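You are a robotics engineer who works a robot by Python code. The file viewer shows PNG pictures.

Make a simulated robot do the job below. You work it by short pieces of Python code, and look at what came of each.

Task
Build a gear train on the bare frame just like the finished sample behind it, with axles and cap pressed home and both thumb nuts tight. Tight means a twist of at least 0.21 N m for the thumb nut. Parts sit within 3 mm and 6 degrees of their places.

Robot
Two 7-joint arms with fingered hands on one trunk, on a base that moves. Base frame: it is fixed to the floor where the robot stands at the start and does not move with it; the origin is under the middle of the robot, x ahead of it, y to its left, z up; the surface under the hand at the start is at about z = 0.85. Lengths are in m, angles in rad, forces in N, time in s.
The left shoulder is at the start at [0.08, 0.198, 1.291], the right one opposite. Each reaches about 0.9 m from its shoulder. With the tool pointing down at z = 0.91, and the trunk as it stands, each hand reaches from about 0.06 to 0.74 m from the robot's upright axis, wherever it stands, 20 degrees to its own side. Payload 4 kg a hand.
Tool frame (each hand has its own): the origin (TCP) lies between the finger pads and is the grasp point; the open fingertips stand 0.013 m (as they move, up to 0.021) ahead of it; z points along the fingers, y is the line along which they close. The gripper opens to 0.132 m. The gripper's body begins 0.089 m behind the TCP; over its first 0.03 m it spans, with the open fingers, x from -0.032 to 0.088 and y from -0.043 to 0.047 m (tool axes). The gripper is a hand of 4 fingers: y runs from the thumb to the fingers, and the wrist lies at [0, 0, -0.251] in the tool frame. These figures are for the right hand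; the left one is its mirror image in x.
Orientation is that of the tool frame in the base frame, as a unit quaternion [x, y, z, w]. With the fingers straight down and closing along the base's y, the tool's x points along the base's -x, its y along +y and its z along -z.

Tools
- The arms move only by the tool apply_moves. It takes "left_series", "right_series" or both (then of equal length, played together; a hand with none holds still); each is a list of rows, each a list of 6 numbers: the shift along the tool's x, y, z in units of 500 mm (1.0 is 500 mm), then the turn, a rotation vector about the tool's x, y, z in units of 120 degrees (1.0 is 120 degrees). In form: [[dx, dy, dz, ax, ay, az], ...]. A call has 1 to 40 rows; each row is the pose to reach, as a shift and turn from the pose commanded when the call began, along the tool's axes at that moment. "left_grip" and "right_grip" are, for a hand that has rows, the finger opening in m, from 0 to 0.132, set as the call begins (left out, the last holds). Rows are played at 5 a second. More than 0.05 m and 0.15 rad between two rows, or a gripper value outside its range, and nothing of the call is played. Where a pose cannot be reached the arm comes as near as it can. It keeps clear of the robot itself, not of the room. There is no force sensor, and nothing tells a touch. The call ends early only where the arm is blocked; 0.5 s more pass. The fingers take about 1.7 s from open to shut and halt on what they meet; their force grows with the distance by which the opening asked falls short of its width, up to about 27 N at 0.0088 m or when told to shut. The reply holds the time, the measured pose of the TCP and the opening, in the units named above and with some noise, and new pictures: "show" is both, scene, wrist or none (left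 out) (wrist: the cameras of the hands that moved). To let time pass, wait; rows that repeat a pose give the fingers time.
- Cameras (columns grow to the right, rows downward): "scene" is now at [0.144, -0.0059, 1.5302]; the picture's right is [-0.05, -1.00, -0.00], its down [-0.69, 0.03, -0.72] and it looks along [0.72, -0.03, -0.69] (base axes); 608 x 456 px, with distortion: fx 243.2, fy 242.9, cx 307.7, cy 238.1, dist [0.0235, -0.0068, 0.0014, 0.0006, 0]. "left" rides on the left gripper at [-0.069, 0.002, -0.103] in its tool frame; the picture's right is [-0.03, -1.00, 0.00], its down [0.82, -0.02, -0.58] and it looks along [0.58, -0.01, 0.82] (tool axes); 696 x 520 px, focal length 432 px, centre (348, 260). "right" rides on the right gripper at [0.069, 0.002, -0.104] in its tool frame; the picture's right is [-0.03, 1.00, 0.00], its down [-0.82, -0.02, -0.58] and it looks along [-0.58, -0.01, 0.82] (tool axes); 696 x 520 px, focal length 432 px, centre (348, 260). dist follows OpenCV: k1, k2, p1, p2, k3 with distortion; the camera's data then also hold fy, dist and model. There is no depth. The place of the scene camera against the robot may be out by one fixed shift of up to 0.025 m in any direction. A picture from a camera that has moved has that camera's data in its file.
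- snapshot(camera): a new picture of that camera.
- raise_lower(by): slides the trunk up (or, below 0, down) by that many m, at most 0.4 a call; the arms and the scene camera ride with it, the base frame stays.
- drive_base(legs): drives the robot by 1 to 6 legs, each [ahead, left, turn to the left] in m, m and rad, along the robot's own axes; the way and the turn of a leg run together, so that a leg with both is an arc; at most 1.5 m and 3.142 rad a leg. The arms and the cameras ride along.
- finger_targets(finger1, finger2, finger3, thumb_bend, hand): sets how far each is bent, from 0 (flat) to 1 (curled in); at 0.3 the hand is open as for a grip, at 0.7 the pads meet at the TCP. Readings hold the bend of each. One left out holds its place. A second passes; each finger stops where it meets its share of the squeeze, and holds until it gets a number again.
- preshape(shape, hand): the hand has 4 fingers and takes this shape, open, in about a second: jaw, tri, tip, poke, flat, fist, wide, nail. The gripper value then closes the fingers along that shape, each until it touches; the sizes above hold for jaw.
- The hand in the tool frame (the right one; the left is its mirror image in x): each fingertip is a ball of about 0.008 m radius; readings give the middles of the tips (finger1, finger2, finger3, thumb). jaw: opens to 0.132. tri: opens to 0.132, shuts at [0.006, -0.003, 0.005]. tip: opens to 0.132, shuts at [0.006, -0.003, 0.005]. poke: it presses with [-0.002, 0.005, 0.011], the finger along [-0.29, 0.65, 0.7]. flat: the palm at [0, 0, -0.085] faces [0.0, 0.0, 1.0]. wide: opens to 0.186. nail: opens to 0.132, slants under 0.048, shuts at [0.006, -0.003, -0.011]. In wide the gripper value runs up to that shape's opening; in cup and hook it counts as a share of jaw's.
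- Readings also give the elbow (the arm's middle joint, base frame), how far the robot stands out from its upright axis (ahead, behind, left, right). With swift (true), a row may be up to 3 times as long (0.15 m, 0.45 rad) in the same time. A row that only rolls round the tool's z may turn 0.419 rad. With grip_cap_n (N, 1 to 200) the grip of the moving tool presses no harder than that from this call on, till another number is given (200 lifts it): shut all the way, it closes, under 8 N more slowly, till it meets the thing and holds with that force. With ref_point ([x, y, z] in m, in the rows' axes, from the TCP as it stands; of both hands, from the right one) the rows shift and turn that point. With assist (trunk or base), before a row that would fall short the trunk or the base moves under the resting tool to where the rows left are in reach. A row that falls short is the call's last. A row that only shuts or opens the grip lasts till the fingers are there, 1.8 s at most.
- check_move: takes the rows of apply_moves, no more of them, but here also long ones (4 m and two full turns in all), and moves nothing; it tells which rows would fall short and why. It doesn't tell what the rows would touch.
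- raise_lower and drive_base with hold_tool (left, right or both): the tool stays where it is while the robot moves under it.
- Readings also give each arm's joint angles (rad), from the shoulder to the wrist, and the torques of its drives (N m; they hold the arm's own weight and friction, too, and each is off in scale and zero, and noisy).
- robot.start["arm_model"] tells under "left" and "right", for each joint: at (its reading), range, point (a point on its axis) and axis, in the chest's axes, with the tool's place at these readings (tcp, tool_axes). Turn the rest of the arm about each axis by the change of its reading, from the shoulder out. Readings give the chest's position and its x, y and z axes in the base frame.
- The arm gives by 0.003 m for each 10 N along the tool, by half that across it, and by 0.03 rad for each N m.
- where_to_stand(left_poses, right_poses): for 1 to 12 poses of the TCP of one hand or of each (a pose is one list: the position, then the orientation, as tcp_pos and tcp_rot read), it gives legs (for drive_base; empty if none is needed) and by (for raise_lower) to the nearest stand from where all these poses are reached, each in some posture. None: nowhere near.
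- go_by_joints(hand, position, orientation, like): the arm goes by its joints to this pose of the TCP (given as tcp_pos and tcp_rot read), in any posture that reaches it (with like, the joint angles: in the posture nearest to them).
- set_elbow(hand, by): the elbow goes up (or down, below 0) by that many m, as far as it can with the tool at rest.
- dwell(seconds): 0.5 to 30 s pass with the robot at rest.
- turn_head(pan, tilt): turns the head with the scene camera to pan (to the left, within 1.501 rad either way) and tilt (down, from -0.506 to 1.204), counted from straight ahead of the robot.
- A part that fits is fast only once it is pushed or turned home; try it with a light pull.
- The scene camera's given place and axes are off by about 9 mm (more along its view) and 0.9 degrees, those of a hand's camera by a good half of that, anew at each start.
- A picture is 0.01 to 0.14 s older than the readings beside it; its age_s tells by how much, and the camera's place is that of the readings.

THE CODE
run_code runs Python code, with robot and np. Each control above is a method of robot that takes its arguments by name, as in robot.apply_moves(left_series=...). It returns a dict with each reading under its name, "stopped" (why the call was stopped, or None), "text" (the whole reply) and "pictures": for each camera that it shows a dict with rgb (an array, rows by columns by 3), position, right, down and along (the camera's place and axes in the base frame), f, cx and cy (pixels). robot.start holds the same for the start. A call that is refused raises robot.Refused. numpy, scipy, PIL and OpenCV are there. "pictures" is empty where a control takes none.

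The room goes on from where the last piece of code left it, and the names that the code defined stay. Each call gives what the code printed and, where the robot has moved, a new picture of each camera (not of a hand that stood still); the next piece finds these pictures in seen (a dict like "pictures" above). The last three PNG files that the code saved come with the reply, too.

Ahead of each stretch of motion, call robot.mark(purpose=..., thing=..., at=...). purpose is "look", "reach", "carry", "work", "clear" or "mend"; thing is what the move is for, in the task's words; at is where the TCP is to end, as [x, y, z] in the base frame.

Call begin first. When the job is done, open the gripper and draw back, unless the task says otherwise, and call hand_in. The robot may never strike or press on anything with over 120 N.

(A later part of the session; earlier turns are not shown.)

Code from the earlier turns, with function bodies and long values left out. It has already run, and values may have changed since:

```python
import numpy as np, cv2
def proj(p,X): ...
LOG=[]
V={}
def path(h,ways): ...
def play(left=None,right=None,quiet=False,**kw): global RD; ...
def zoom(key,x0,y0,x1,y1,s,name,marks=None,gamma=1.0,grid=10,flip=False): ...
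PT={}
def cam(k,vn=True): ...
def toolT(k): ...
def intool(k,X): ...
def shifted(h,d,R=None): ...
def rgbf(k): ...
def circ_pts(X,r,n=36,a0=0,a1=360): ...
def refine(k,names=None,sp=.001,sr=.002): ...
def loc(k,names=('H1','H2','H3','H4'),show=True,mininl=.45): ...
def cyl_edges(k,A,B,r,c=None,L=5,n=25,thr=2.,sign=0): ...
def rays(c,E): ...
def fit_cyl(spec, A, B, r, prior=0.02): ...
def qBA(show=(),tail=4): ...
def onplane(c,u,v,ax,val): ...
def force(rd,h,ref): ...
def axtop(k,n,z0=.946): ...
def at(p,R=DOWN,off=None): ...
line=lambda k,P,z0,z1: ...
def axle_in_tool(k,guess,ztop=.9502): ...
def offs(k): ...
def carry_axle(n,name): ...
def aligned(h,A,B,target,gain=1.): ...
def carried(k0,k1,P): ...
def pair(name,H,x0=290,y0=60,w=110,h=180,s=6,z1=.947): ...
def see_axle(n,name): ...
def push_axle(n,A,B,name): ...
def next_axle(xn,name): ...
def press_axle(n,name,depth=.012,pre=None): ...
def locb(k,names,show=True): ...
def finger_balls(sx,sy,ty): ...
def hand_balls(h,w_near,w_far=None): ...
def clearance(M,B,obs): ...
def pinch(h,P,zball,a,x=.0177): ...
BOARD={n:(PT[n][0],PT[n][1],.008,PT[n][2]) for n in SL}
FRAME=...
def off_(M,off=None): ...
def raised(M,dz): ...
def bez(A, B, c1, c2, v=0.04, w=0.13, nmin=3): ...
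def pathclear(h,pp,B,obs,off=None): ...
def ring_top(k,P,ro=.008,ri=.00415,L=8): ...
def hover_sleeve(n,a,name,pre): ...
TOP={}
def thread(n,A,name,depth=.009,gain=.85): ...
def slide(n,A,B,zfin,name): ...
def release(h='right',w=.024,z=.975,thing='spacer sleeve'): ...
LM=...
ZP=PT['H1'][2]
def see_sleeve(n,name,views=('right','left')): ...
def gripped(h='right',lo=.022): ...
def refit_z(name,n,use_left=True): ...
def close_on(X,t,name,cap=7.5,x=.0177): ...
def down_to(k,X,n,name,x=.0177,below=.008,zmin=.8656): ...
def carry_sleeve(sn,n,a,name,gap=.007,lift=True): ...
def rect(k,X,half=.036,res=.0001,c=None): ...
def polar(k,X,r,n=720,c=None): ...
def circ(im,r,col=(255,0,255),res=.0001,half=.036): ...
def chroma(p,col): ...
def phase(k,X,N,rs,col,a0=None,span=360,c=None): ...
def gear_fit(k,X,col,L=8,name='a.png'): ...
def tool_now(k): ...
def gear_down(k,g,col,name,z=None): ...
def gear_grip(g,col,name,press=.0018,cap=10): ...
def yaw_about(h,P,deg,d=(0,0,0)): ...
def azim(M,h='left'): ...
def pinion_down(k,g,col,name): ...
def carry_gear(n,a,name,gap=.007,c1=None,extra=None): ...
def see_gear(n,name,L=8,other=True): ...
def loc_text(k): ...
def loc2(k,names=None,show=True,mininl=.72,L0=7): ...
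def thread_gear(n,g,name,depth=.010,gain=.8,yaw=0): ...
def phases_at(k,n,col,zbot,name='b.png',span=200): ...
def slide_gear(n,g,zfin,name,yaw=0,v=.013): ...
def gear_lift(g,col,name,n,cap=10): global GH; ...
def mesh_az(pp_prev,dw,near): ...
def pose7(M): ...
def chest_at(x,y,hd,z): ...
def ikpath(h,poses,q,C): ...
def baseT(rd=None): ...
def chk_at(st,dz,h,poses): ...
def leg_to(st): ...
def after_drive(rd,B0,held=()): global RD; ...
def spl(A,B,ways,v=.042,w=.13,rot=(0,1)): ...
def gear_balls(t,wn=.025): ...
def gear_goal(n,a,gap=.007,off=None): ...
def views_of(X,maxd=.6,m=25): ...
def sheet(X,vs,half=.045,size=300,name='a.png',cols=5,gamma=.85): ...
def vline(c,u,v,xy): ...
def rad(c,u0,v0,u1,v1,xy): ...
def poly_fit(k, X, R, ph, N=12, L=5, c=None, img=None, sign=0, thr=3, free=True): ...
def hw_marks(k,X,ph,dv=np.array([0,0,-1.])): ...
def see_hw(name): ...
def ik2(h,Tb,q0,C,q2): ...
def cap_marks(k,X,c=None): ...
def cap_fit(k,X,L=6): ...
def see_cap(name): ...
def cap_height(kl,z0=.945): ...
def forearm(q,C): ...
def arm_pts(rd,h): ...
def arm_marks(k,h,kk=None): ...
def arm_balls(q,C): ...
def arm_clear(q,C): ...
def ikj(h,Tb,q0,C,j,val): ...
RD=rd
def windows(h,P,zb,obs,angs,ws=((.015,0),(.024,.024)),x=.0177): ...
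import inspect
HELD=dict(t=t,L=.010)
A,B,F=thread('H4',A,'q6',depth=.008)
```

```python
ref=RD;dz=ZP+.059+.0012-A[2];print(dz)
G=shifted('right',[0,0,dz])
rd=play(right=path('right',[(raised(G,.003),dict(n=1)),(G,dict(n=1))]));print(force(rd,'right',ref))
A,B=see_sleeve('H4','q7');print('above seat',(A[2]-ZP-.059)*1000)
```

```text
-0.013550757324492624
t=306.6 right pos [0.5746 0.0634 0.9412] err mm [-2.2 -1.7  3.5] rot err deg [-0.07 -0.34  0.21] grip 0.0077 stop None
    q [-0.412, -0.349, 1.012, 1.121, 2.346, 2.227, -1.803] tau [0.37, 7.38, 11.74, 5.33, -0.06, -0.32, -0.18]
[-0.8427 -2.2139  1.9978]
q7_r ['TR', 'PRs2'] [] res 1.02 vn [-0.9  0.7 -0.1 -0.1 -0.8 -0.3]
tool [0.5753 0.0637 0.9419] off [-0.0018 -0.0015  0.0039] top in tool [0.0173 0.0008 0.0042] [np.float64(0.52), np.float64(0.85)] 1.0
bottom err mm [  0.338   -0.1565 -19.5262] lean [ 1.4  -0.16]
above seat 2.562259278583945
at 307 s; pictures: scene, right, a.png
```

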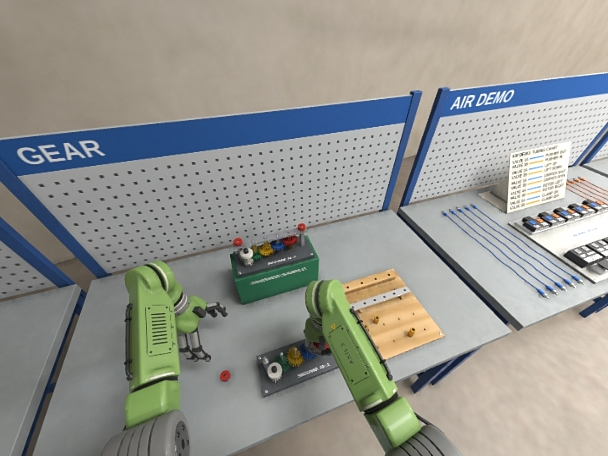

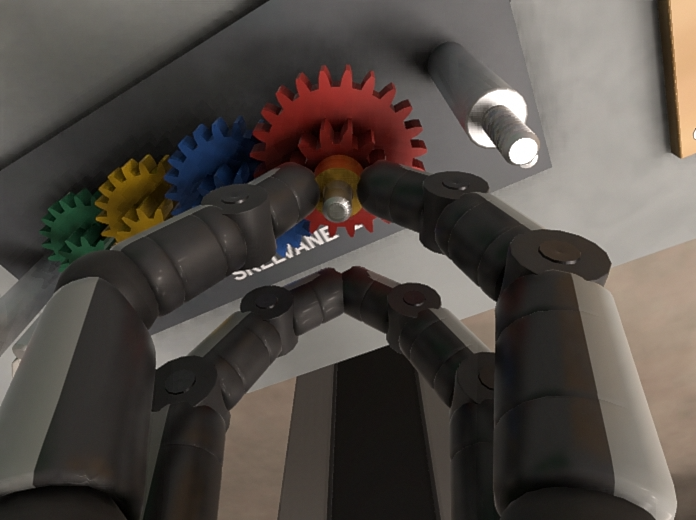

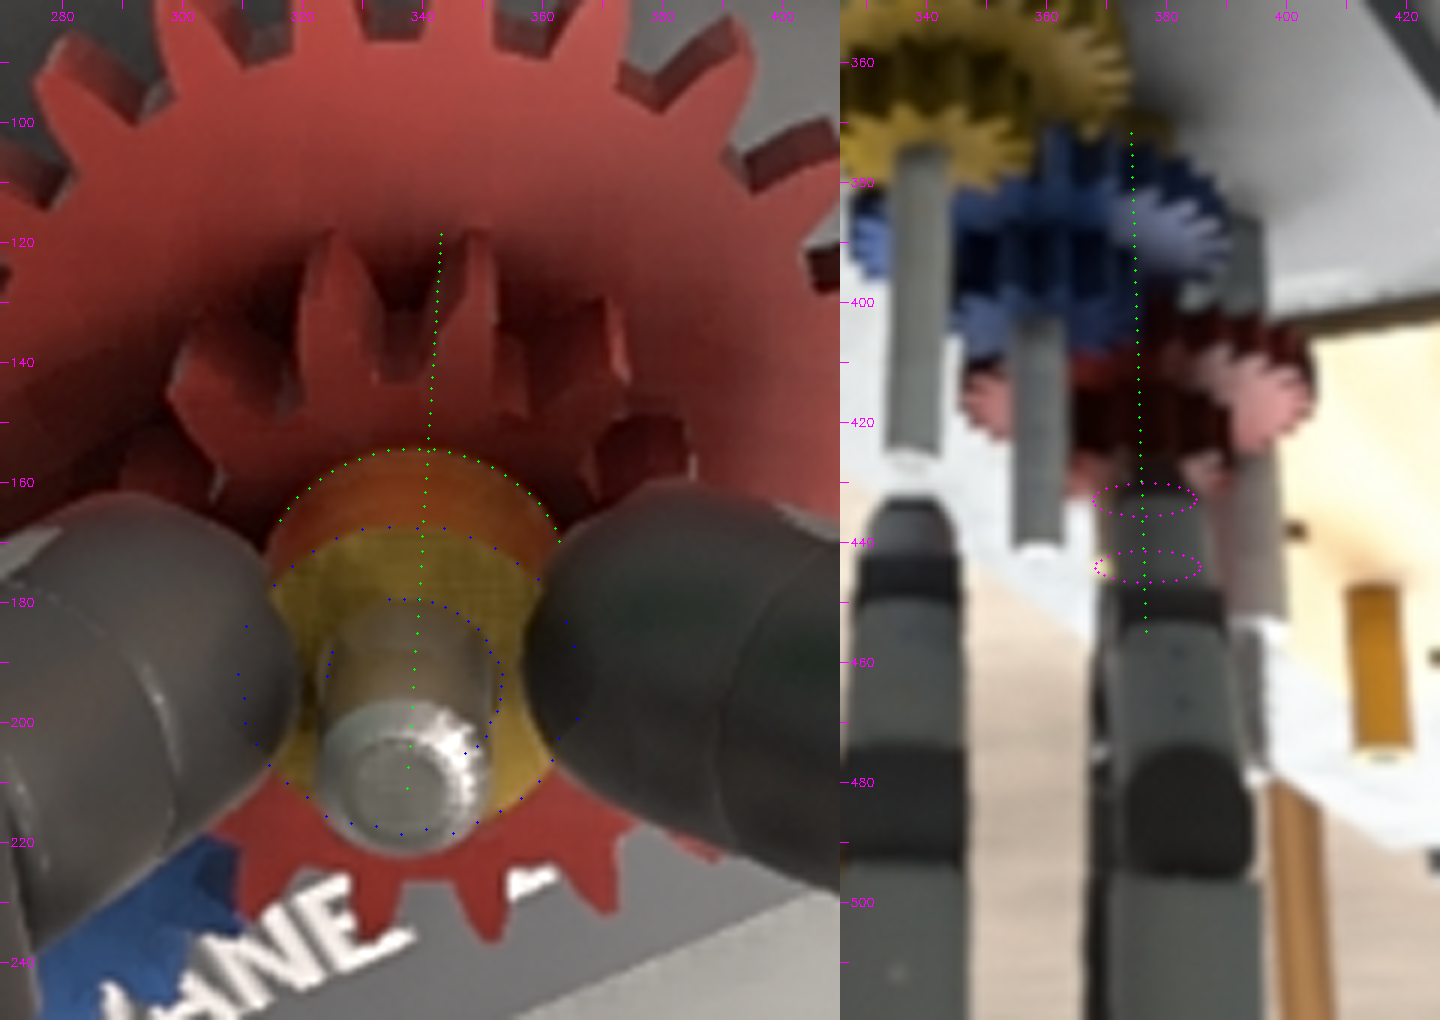

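```python
print(BOARD.keys())
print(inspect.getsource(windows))
FRAME['u4']=(PT['H4'][0],PT['H4'][1],.008,.9352)
for n,zb in [('Sh',.8733),('Sg',.8824),('Sd',.8907)]:
    obs={k:v for k,v in BOARD.items() if k!=n}
    print(n);windows('right',PT[n],zb,obs,range(-60,181,15),(.03,.016))
F2=dict(FRAME)
for n,zb,i in [('H3',.9302+.001,3),('H2',.929,2),('H1',.927,1)]:
    obs={k:v for k,v in F2.items() if k not in(n,'s%d'%i)}
    print(n);windows('right',PT[n],zb,obs,range(-60,181,10),(.024,.016))
    F2['u%d'%i]=(PT[n][0],PT[n][1],.008,.9352)
```

```text
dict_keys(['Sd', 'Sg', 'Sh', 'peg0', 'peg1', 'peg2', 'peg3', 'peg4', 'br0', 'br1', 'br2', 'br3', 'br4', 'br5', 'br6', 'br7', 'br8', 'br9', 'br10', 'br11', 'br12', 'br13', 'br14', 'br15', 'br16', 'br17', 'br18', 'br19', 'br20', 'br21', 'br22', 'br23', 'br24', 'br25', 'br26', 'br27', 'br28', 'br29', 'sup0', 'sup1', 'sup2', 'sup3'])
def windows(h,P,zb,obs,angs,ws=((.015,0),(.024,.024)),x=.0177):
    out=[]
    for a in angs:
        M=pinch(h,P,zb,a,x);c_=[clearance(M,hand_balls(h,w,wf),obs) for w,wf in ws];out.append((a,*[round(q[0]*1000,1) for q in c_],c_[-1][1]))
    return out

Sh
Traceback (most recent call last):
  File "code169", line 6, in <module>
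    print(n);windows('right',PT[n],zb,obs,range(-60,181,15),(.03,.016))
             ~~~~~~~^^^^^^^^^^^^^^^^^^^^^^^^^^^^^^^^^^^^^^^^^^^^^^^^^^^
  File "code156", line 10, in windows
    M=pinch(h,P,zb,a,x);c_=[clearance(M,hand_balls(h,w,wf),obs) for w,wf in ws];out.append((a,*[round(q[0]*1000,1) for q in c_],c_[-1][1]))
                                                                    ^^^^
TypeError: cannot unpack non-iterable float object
at 307 s; pictures: none, as the robot has not moved
```

```python
for n,zb in [('Sh',.8733),('Sg',.8824),('Sd',.8907)]:
    obs={k:v for k,v in BOARD.items() if k!=n}
    print(n,windows('right',PT[n],zb,obs,range(-60,181,15),((.015,0),(.03,.03))))
F2=dict(FRAME)
for n,zb,i in [('H3',.9302+.001,3),('H2',.929,2),('H1',.927,1)]:
    obs={k:v for k,v in F2.items() if k not in(n,'s%d'%i)}
    print(n,windows('right',PT[n],zb,obs,range(-60,181,10)))
    F2['u%d'%i]=(PT[n][0],PT[n][1],.008,.9352)
print(RD["right joints allow a turn about the tool's z of"])
```

```text
Sh [(-60, -3.3, 0.9, 'Sg'), (-45, -7.6, -7.8, 'Sg'), (-30, -4.0, -16.6, 'Sg'), (-15, -0.5, -5.0, 'Sg'), (0, 0.5, 0.8, 'Sg'), (15, 2.8, -3.7, 'Sg'), (30, 4.8, -0.6, 'Sg'), (45, 8.9, 7.7, 'Sg'), (60, 11.8, 9.9, 'br0'), (75, 10.9, 14.1, 'br0'), (90, 7.8, 12.1, 'peg4'), (105, 4.8, 8.3, 'peg4'), (120, 1.9, 4.6, 'peg4'), (135, -0.1, 1.7, 'peg4'), (150, -0.5, 0.3, 'peg4'), (165, -0.5, 0.7, 'peg4'), (180, 0.8, 0.4, 'Sg')]
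Sg [(-60, 15.1, 8.7, 'br10'), (-45, 13.5, 5.7, 'br9'), (-30, 12.0, 4.8, 'br8'), (-15, 10.6, 6.2, 'br6'), (0, 10.8, 6.9, 'sup2'), (15, 10.5, 7.7, 'br10'), (30, 11.1, 5.2, 'br8'), (45, 11.0, 5.0, 'br7'), (60, 9.9, -1.0, 'Sh'), (75, 3.6, -3.6, 'Sh'), (90, -0.7, 0.5, 'Sh'), (105, 1.0, 10.6, 'peg4'), (120, -0.8, 1.5, 'Sh'), (135, 3.0, -3.6, 'Sh'), (150, 9.2, -1.8, 'Sh'), (165, 14.1, 6.3, 'Sh'), (180, 16.1, 11.3, 'Sh')]
Sd [(-60, 26.2, 21.4, 'peg0'), (-45, 31.5, 22.0, 'peg0'), (-30, 27.5, 20.6, 'peg2'), (-15, 24.1, 22.8, 'peg2'), (0, 24.5, 29.2, 'peg2'), (15, 23.8, 24.8, 'peg2'), (30, 25.8, 20.8, 'peg2'), (45, 31.2, 21.6, 'peg2'), (60, 37.8, 26.9, 'peg2'), (75, 40.3, 35.0, 'peg2'), (90, 39.1, 33.7, 'peg2'), (105, 39.6, 34.3, 'peg2'), (120, 41.5, 36.9, 'peg2'), (135, 44.2, 40.7, 'peg2'), (150, 43.4, 39.2, 'peg0'), (165, 41.0, 35.9, 'peg0'), (180, 39.8, 34.4, 'peg0')]
H3 [(-60, -11.6, -14.2, 'u4'), (-50, -8.2, -11.9, 'u4'), (-40, -2.6, -6.1, 'u4'), (-30, 4.1, -0.6, 'p4'), (-20, 4.5, 3.0, 'p4'), (-10, 0.3, -2.2, 'H2'), (0, -2.0, -5.5, 'H2'), (10, -1.5, -4.9, 'H4'), (20, 1.5, -0.7, 'H4'), (30, 5.9, 3.2, 'p4'), (40, 2.1, -1.7, 'H2'), (50, -4.3, -6.6, 'H2'), (60, -9.6, -10.3, 'H2'), (70, -10.6, -7.7, 'H2'), (80, -7.6, -0.7, 'H2'), (90, -4.3, 6.3, 'H2'), (100, -5.9, 4.0, 'H2'), (110, -8.5, -3.1, 'H2'), (120, -11.7, -10.1, 'H2'), (130, -8.1, -9.2, 'H2'), (140, -2.3, -5.0, 'H2'), (150, 4.4, 0.3, 'H2'), (160, 4.8, 2.7, 'p4'), (170, 0.6, -1.9, 'H4'), (180, -1.9, -5.4, 'H4')]
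H2 [(-60, -11.5, -14.2, 'u3'), (-50, -9.2, -13.1, 'u3'), (-40, -3.4, -7.4, 'u3'), (-30, 3.2, -1.1, 'u3'), (-20, 4.1, 2.9, 'H1'), (-10, -0.4, -2.9, 'H1'), (0, -2.8, -6.9, 'H1'), (10, -2.3, -6.0, 'H3'), (20, 0.9, -1.2, 'H3'), (30, 5.6, 3.9, 'u3'), (40, 1.3, -1.8, 'H1'), (50, -5.4, -6.6, 'H1'), (60, -11.2, -10.3, 'H1'), (70, -10.6, -7.7, 'H1'), (80, -7.6, -0.6, 'H1'), (90, -4.3, 6.4, 'H1'), (100, -5.9, 4.0, 'H1'), (110, -8.5, -3.1, 'H1'), (120, -11.7, -10.2, 'H1'), (130, -8.7, -9.2, 'H1'), (140, -2.9, -5.0, 'H1'), (150, 3.6, 0.1, 'H1'), (160, 4.5, 2.8, 'u3'), (170, -0.1, -2.5, 'H3'), (180, -2.7, -6.7, 'H1')]
H1 [(-60, -11.5, -14.2, 'u2'), (-50, -10.5, -13.6, 'u2'), (-40, -4.2, -8.3, 'u2'), (-30, 2.7, -2.0, 'u2'), (-20, 4.3, 2.4, 'u2'), (-10, -0.3, -2.3, 'H2'), (0, -3.7, -7.2, 'PLst'), (10, -3.3, -6.4, 'H2'), (20, -1.1, -3.4, 'hw'), (30, -2.8, -5.7, 'hw'), (40, -5.0, -7.7, 'cap'), (50, -9.5, -11.0, 'PLst'), (60, -10.8, -13.0, 'PL'), (70, -8.1, -8.4, 'PL'), (80, -6.3, -6.8, 'hw'), (90, -5.1, -13.7, 'hw'), (100, -9.8, -20.8, 'hw'), (110, -16.2, -27.2, 'hw'), (120, -21.4, -20.2, 'hw'), (130, -22.6, -14.1, 'PL'), (140, -19.5, -9.5, 'PLst'), (150, -23.2, -15.6, 'hw'), (160, -19.6, -22.7, 'hw'), (170, -14.5, -25.4, 'hw'), (180, -8.9, -18.3, 'hw')]
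[5.061, -1.222]
at 307 s; pictures: none, as the robot has not moved
```

```python
release('right',.024,.972)
k,X,t=hover_sleeve('Sh',72,'r1',None)
kl='r1_l';loc2(kl,[m for m in LM if m[0] in 'HF'],show=False,mininl=.6);cl=cam(kl)
zoom(kl,320,370,430,490,8,'b.png',marks=[(proj(cl,circ_pts(np.r_[PT['H4'][:2],z],.008,24)),(255,0,255)) for z in(.9252,.9352)])
```

```text
path clearance (0.0072, 'PRst', 1)
t=311.5 right pos [ 0.6262 -0.0927  0.9054] err mm [ 0.4 -1.8  5.1] rot err deg [-0.09 -0.07 -0.14] grip 0.0303 stop None
    q [-0.026, -0.007, 0.635, 1.086, 2.414, 2.119, -0.62] tau [0.36, 10.13, 11.37, 5.37, 0.03, -0.25, -0.17]
Sh at [ 0.6177 -0.1078  0.8783] [np.float64(1.0), np.float64(1.0)] in tool [0.016  0.0022 0.0271] off [-0.0005 -0.0021  0.0051]
at 311 s; pictures: scene, right, a.png, b.png
```

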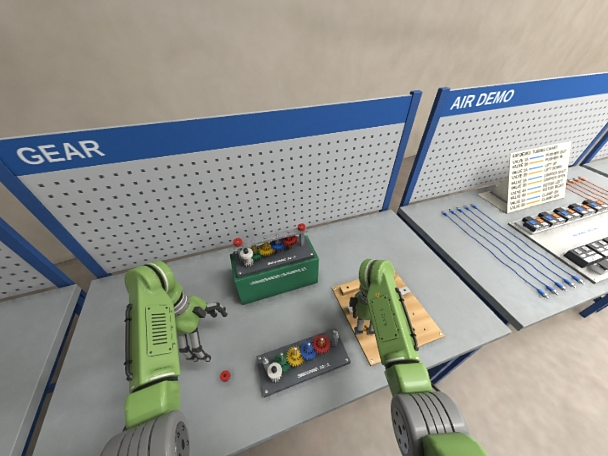

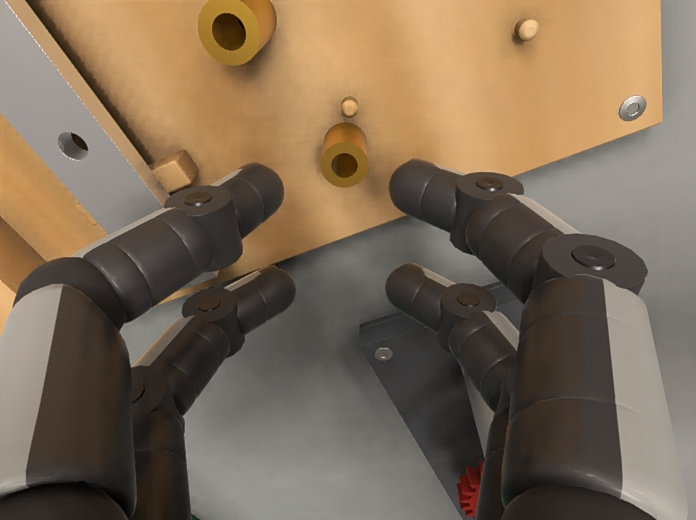

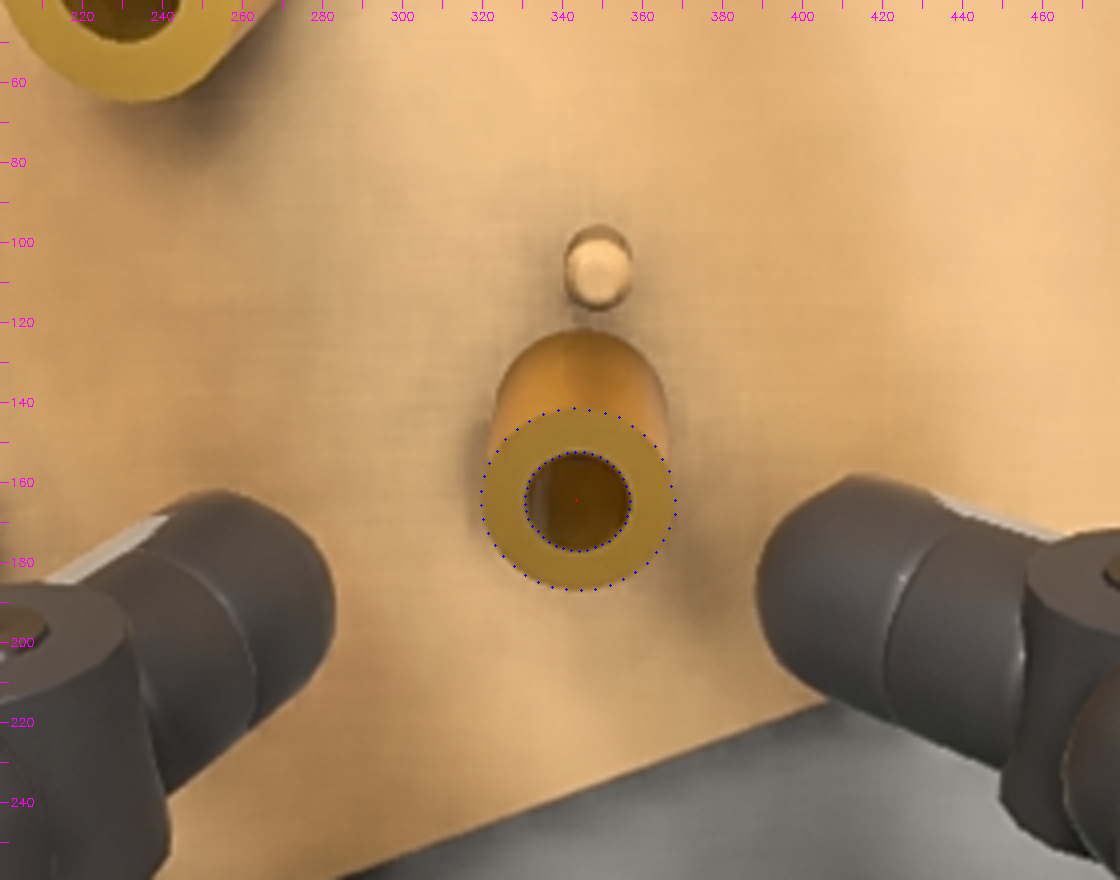

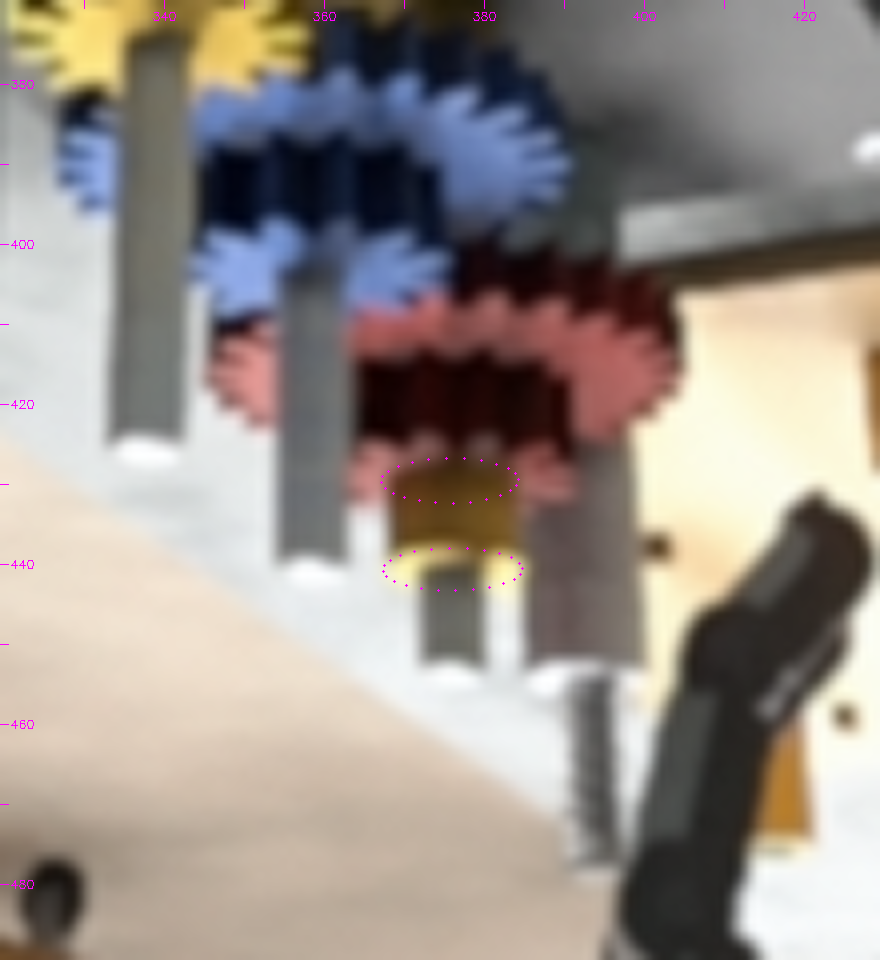

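```python
k,X,t=down_to(k,X,'Sh','r2',below=.005)
```

```text
move [-0.0015  0.0023 -0.0271]
t=312.6 right pos [ 0.6225 -0.0904  0.8758] err mm [-1.8 -1.7  2.6] rot err deg [ 0.   -0.    0.02] grip 0.0303 stop None
    q [-0.031, 0.01, 0.565, 1.068, 2.471, 2.016, -0.557] tau [0.41, 10.56, 11.09, 5.41, -0.01, -0.21, -0.14]
F [-1.1293 -0.034   1.0123]
Sh at [ 0.6178 -0.1096  0.8783] [np.float64(1.0), np.float64(1.0)] in tool [ 0.0184 -0.0016 -0.0012] tool [ 0.622  -0.0916  0.8771]
at 313 s; pictures: scene, right, b.png
```

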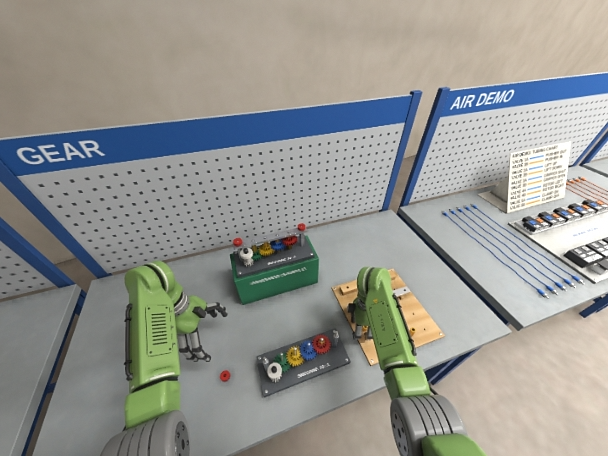

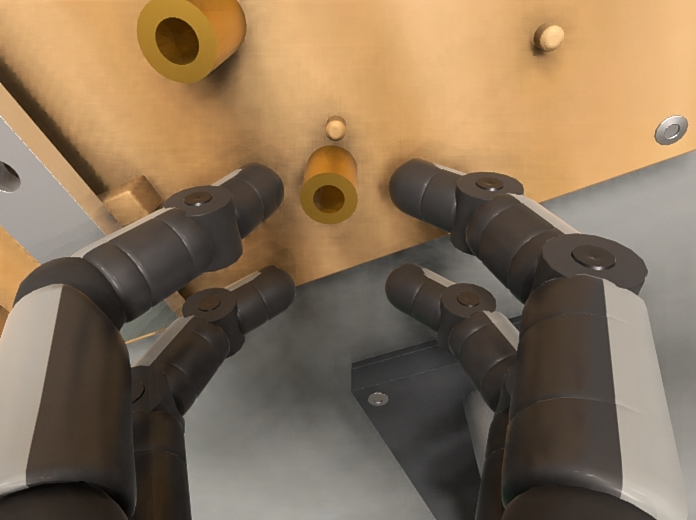

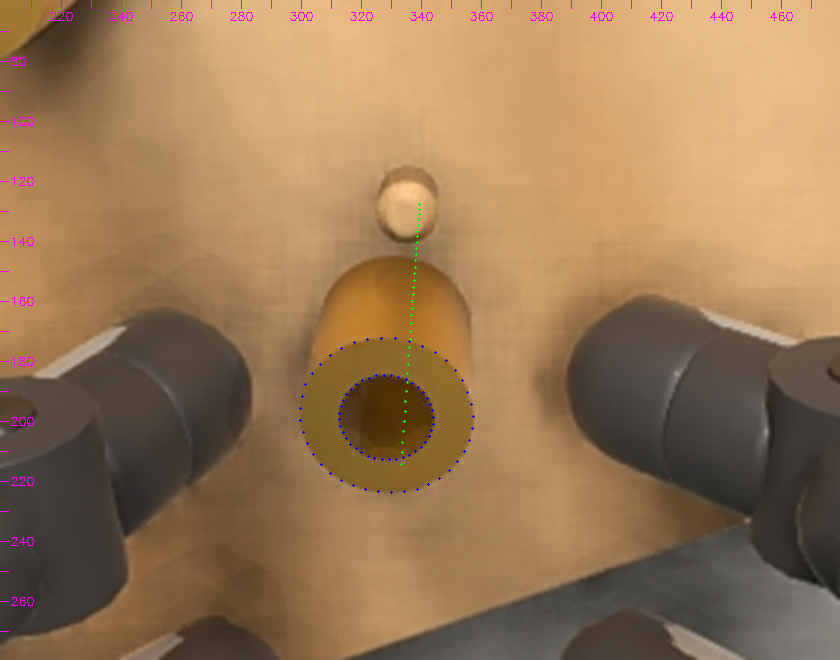

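```python
k,X,t=close_on(X,t,'r3');print(toolT(k)[:3,3])
```

```text
t=314.5 right pos [ 0.6224 -0.0904  0.8758] err mm [-1.9 -1.7  2.6] rot err deg [ 0.   -0.    0.02] grip 0.0068 stop None
    q [-0.031, 0.01, 0.565, 1.07, 2.471, 2.014, -0.557] tau [0.5, 10.36, 11.24, 5.12, -0.04, -0.11, -0.18]
[[0.0183, 0.0136, 0.0053], [-0.0182, 0.0041, 0.005], [-0.0182, -0.0067, 0.0045], [0.0177, -0.012, 0.0055]]
held [ 0.615  -0.1083  0.8783] [np.float64(1.0), np.float64(1.0)] in tool [ 0.018   0.0014 -0.0012]
[ 0.6219 -0.0916  0.8771]
at 314 s; pictures: scene, right, c.png
```

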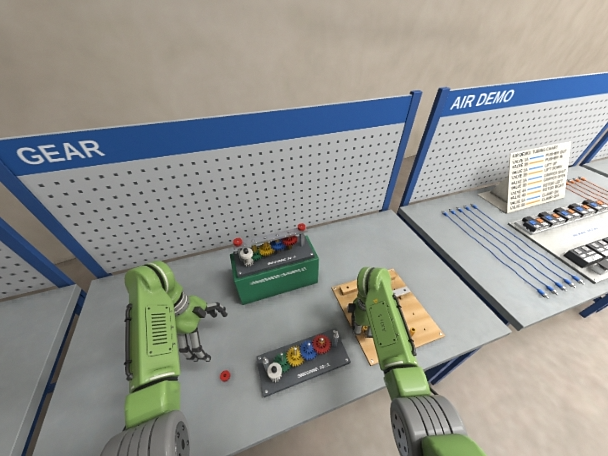

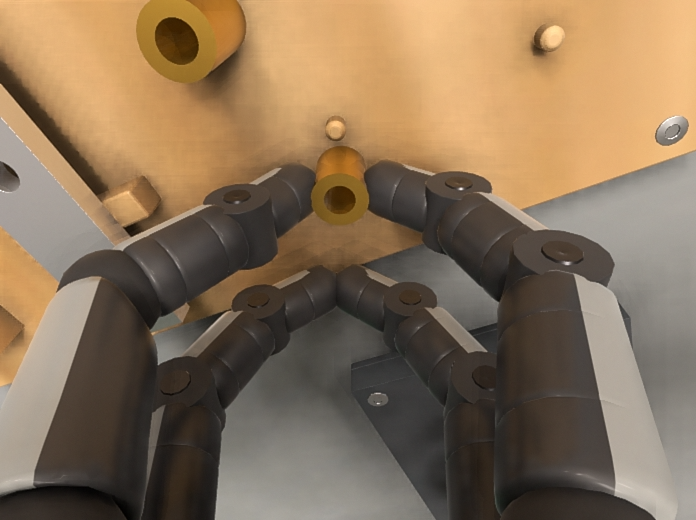

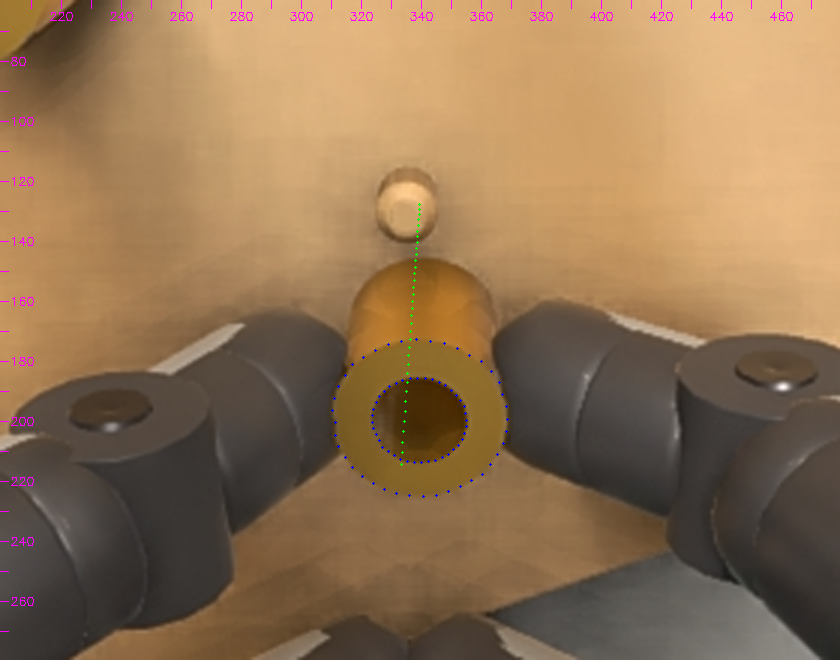

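```python
HELD=dict(t=t,L=.020)
A,B=carry_sleeve('Sh','H3',30,'r4')
A2,B2=refit_z('r4','H3')
```

```text
path clearance (0.0095, 'peg4', 0)
t=317.0 right pos [0.6036 0.1059 0.973 ] err mm [-3.2  0.2  2.9] rot err deg [-0.17  0.19  0.02] grip 0.0064 stop None
    q [-0.497, -0.033, 0.649, 1.326, 2.138, 2.524, 0.311] tau [0.93, 10.1, 11.0, 5.19, -0.01, -0.16, -0.17]
[[0.0183, 0.0136, 0.0053], [-0.0182, 0.0041, 0.005], [-0.0185, -0.0071, 0.0039], [0.0177, -0.012, 0.0055]]
r4_r ['Ffl', 'Fbr', 'T4', 'TR', 'PRs2'] ['X_a'] res 1.34 vn [-0.5  1.3  1.1  0.2 -0.3 -1.7]
tool [0.6038 0.1058 0.9731] off [-0.0031  0.0002  0.003 ] top in tool [ 0.0181  0.0012 -0.0012] [np.float64(1.0), np.float64(1.0)] 1.0
bottom err mm [-0.3487  0.4397  7.0811] lean [ 0.25 -0.77]
slip mm: by x 0.0 by side view -0.6 t [ 0.0182  0.0012 -0.0015] bottom err mm [-0.4632  0.3871  7.3684] lean [ 0.18 -0.8 ]
at 317 s; pictures: scene, right, a.png
```

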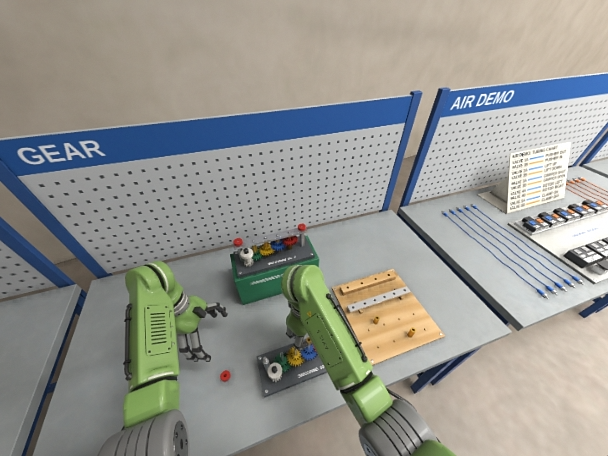

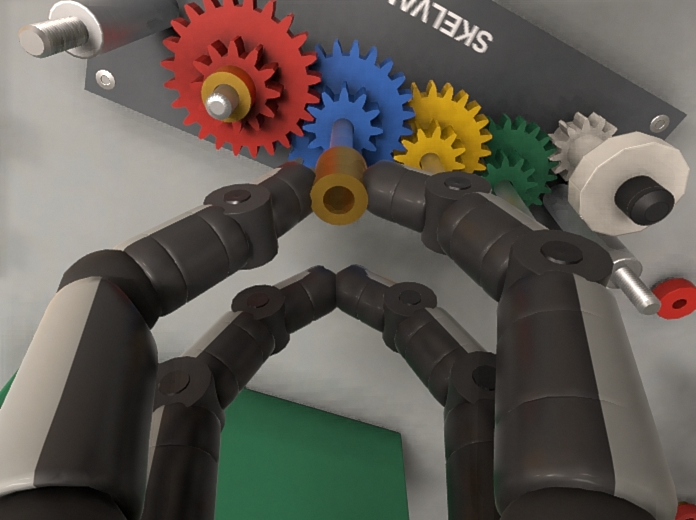

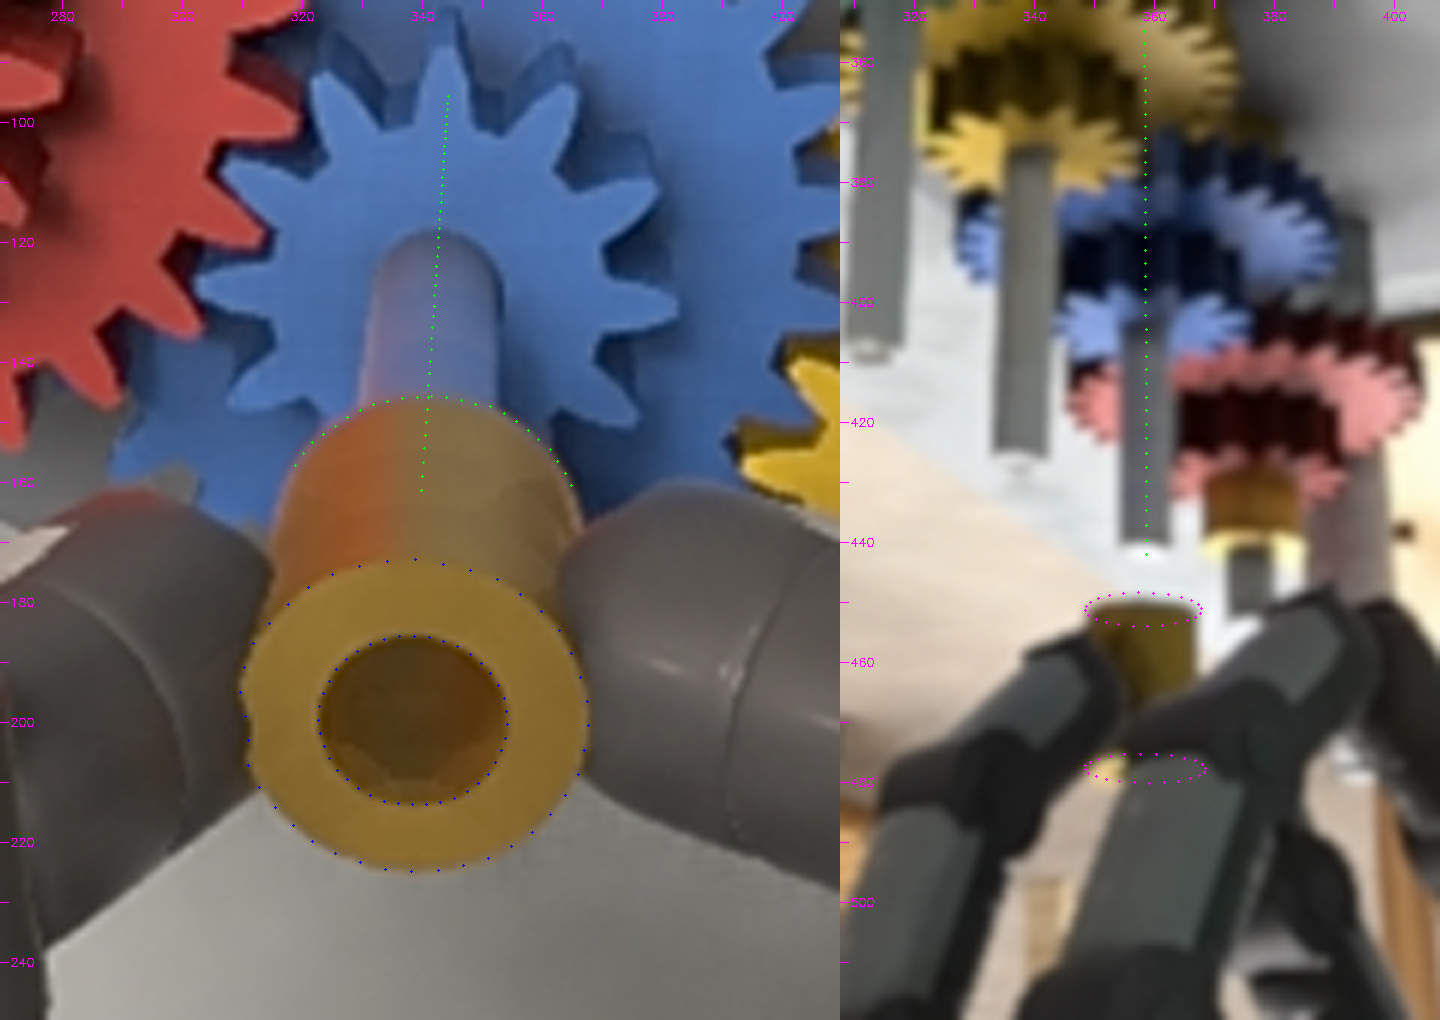

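```python
A,B,F=thread('H3',A2,'r5')
```

```text
t=318.4 right pos [0.606  0.1044 0.9563] err mm [-1.2 -0.9  2.6] rot err deg [-0.   -0.    0.13] grip 0.0064 stop None
    q [-0.492, -0.012, 0.586, 1.33, 2.197, 2.449, 0.361] tau [1.27, 9.57, 11.36, 4.97, -0.35, -0.43, -0.18]
F [ 0.7513  1.711  -0.9621] [[0.0183, 0.014, 0.0035], [-0.0182, 0.0041, 0.005], [-0.0185, -0.0071, 0.0039], [0.0177, -0.012, 0.0055]]
r5_r ['Ffl', 'Fbr', 'T4', 'PLs2', 'PRs2'] ['X_a'] res 1.23 vn [-0.4 -0.4 -0.2  1.8 -0.2 -1.7]
tool [0.605  0.1045 0.9564] off [-0.0018 -0.0009  0.0026] top in tool [ 0.0177 -0.     -0.0015] [np.float64(1.0), np.float64(0.88)] 1.0
bottom err mm [ 0.7476 -0.1522 -9.3211] lean [ 3.2  -5.42]
at 318 s; pictures: scene, right, a.png
```

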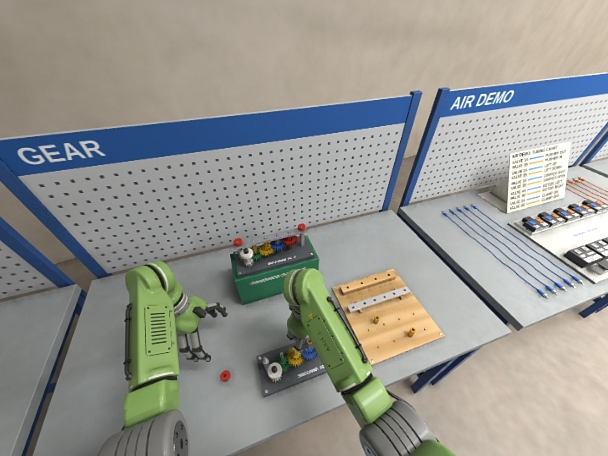

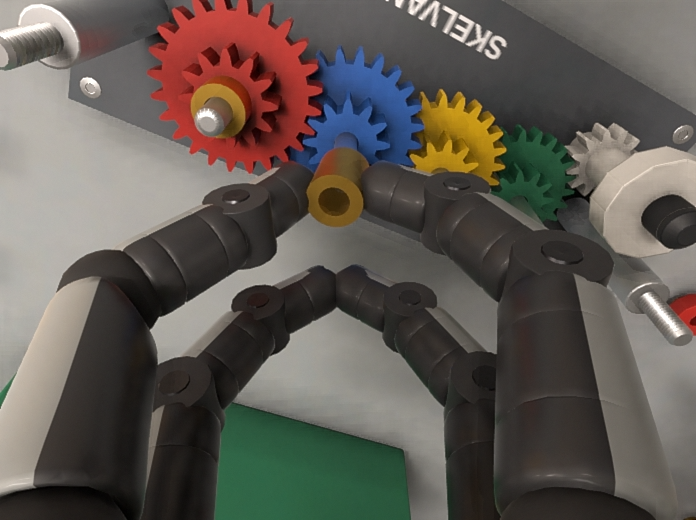

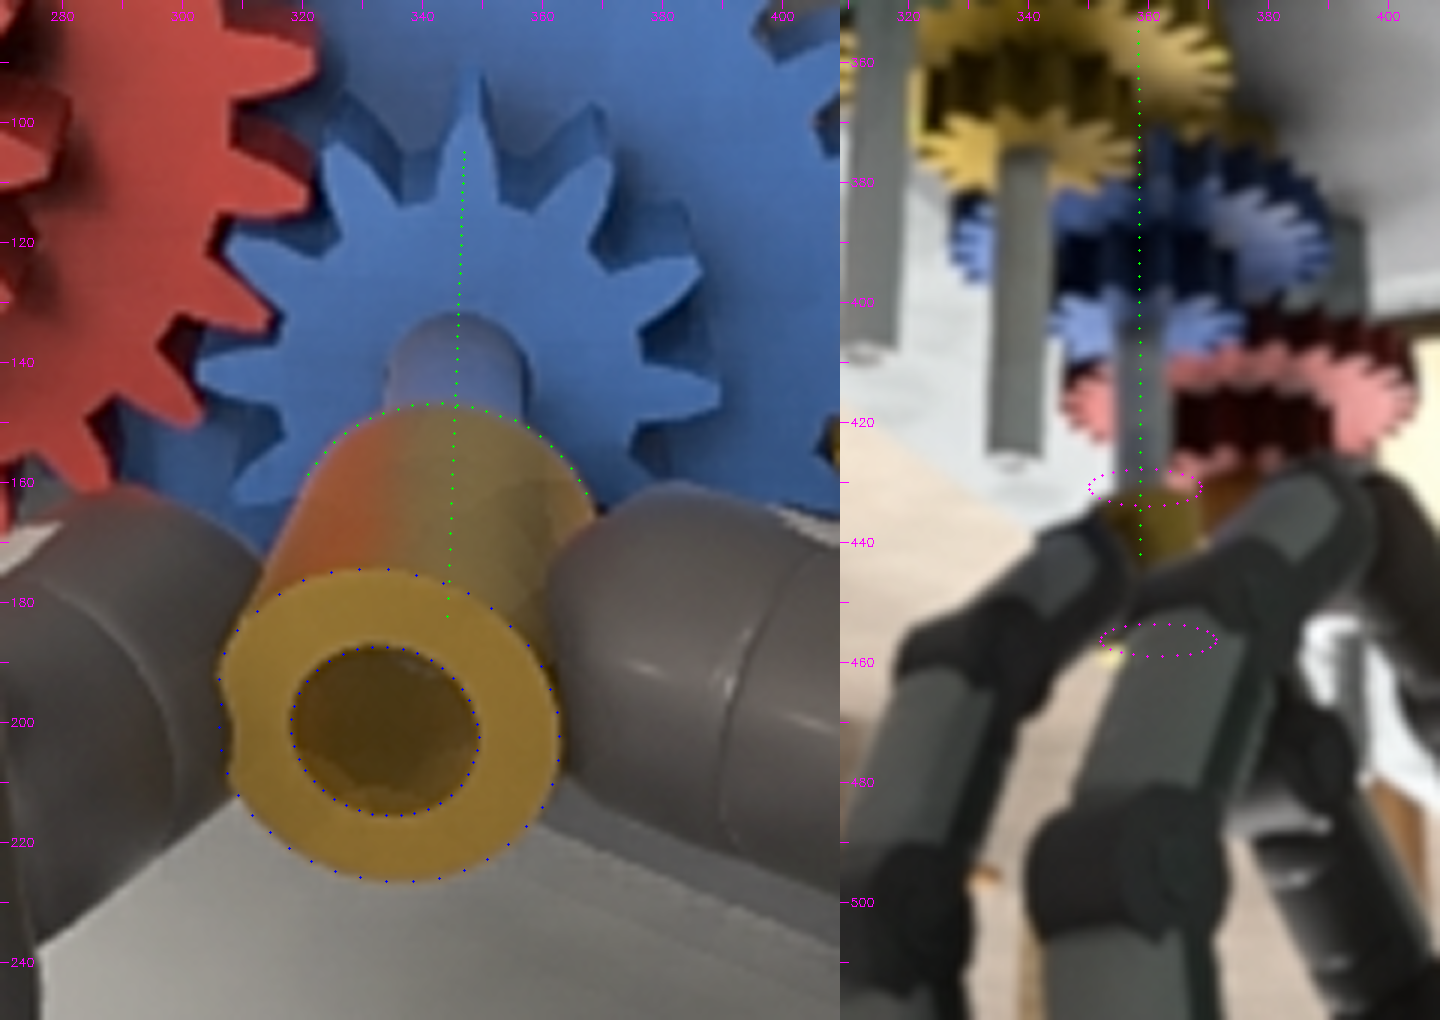

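```python
ref=RD;e=TOP['H3']-B;print(e);dz=ZP+.049+.002-A[2];print(dz)
G1=shifted('right',[e[0]*.75,e[1]*.75,-.002]);G2=shifted('right',[e[0]*.75,e[1]*.75,dz*.55])
rd=play(right=path('right',[(G1,dict(n=1)),(G2,dict(n=2))]));print(force(rd,'right',ref),rd['right_fingertips'])
A,B=see_sleeve('H3','r6');print('above seat',(A[2]-ZP-.049)*1000)
```

```text
[-0.0019  0.002  -0.0107]
-0.020767378673498427
t=319.4 right pos [0.6041 0.1048 0.9469] err mm [-1.7 -2.1  4.6] rot err deg [ 0.03 -0.11  0.13] grip 0.0064 stop None
    q [-0.494, -0.005, 0.552, 1.335, 2.231, 2.402, 0.398] tau [0.52, 10.37, 10.26, 5.1, -0.06, -0.24, -0.12]
[-2.6999 -3.6564  3.838 ] [[0.0183, 0.014, 0.0035], [-0.0182, 0.0041, 0.005], [-0.0185, -0.0071, 0.0039], [0.0177, -0.012, 0.0055]]
r6_r ['Fbr', 'T4'] ['X_a'] res 0.21 vn [ 0.5 -0.4 -0.2  0.5 -0.  -0.8]
tool [0.604  0.1052 0.9464] off [-0.0017 -0.0019  0.0043] top in tool [ 0.0176  0.0009 -0.0015] [np.float64(0.75), np.float64(1.0)] 1.0
bottom err mm [ -0.0778   0.1854 -19.3762] lean [ 1.67 -1.96]
above seat 12.7123196291367
at 319 s; pictures: scene, right, a.png
```

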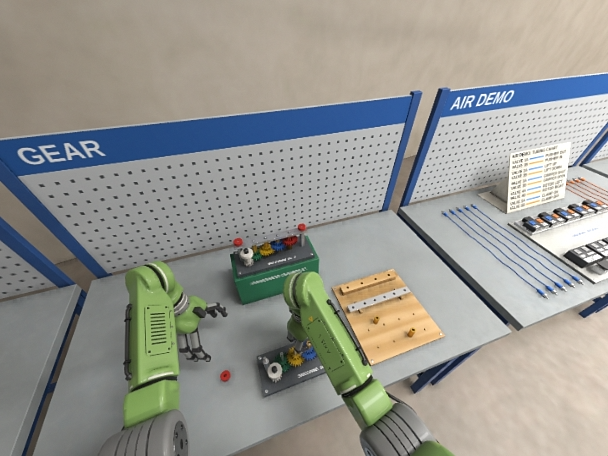

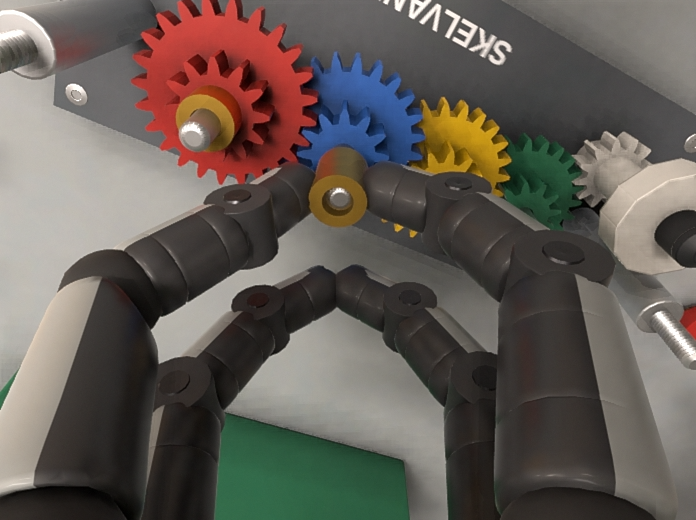

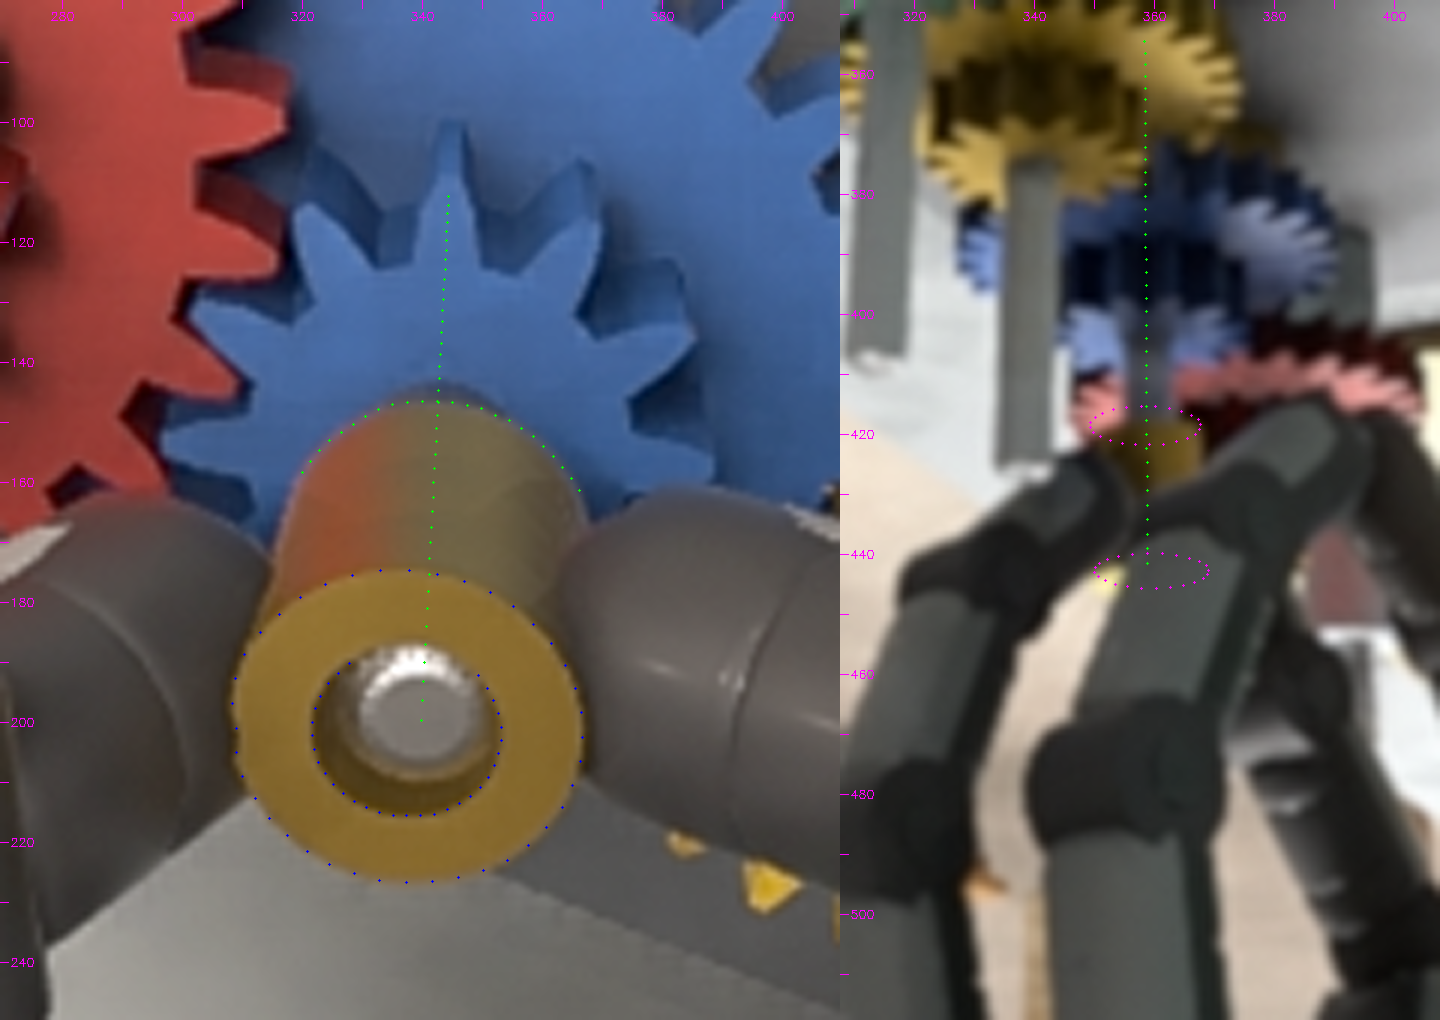

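```python
ref=RD;e=TOP['H3']-B;dz=ZP+.049+.001-A[2]
G=shifted('right',[e[0]*.7,e[1]*.7,dz])
rd=play(right=path('right',[(raised(G,.003),dict(n=1)),(G,dict(n=1))]));print(force(rd,'right',ref),rd['right_fingertips'])
A,B=see_sleeve('H3','r7');print('above seat',(A[2]-ZP-.049)*1000)
```

```text
t=320.1 right pos [0.6057 0.1044 0.9338] err mm [ 0.3 -2.8  3.2] rot err deg [-0.   -0.    0.13] grip 0.0064 stop None
    q [-0.496, 0.005, 0.513, 1.332, 2.269, 2.346, 0.436] tau [1.06, 10.01, 10.52, 5.22, -0.08, -0.22, -0.17]
[ 1.455   1.9977 -2.0358] [[0.0183, 0.014, 0.0035], [-0.0182, 0.0041, 0.005], [-0.0185, -0.0071, 0.0039], [0.0177, -0.012, 0.0055]]
r7_r ['Fbr', 'T4'] ['X_a'] res 0.22 vn [-0.1  0.4 -0.3  0.3  0.1 -0.1]
tool [0.6039 0.1052 0.9345] off [-0.0008 -0.0023  0.0036] top in tool [ 0.0178  0.0009 -0.0015] [np.float64(0.65), np.float64(0.95)] 1.0
bottom err mm [ -0.0403   0.2761 -31.3305] lean [ 0.76 -2.22]
above seat 0.7579482709346025
at 320 s; pictures: scene, right, a.png
```

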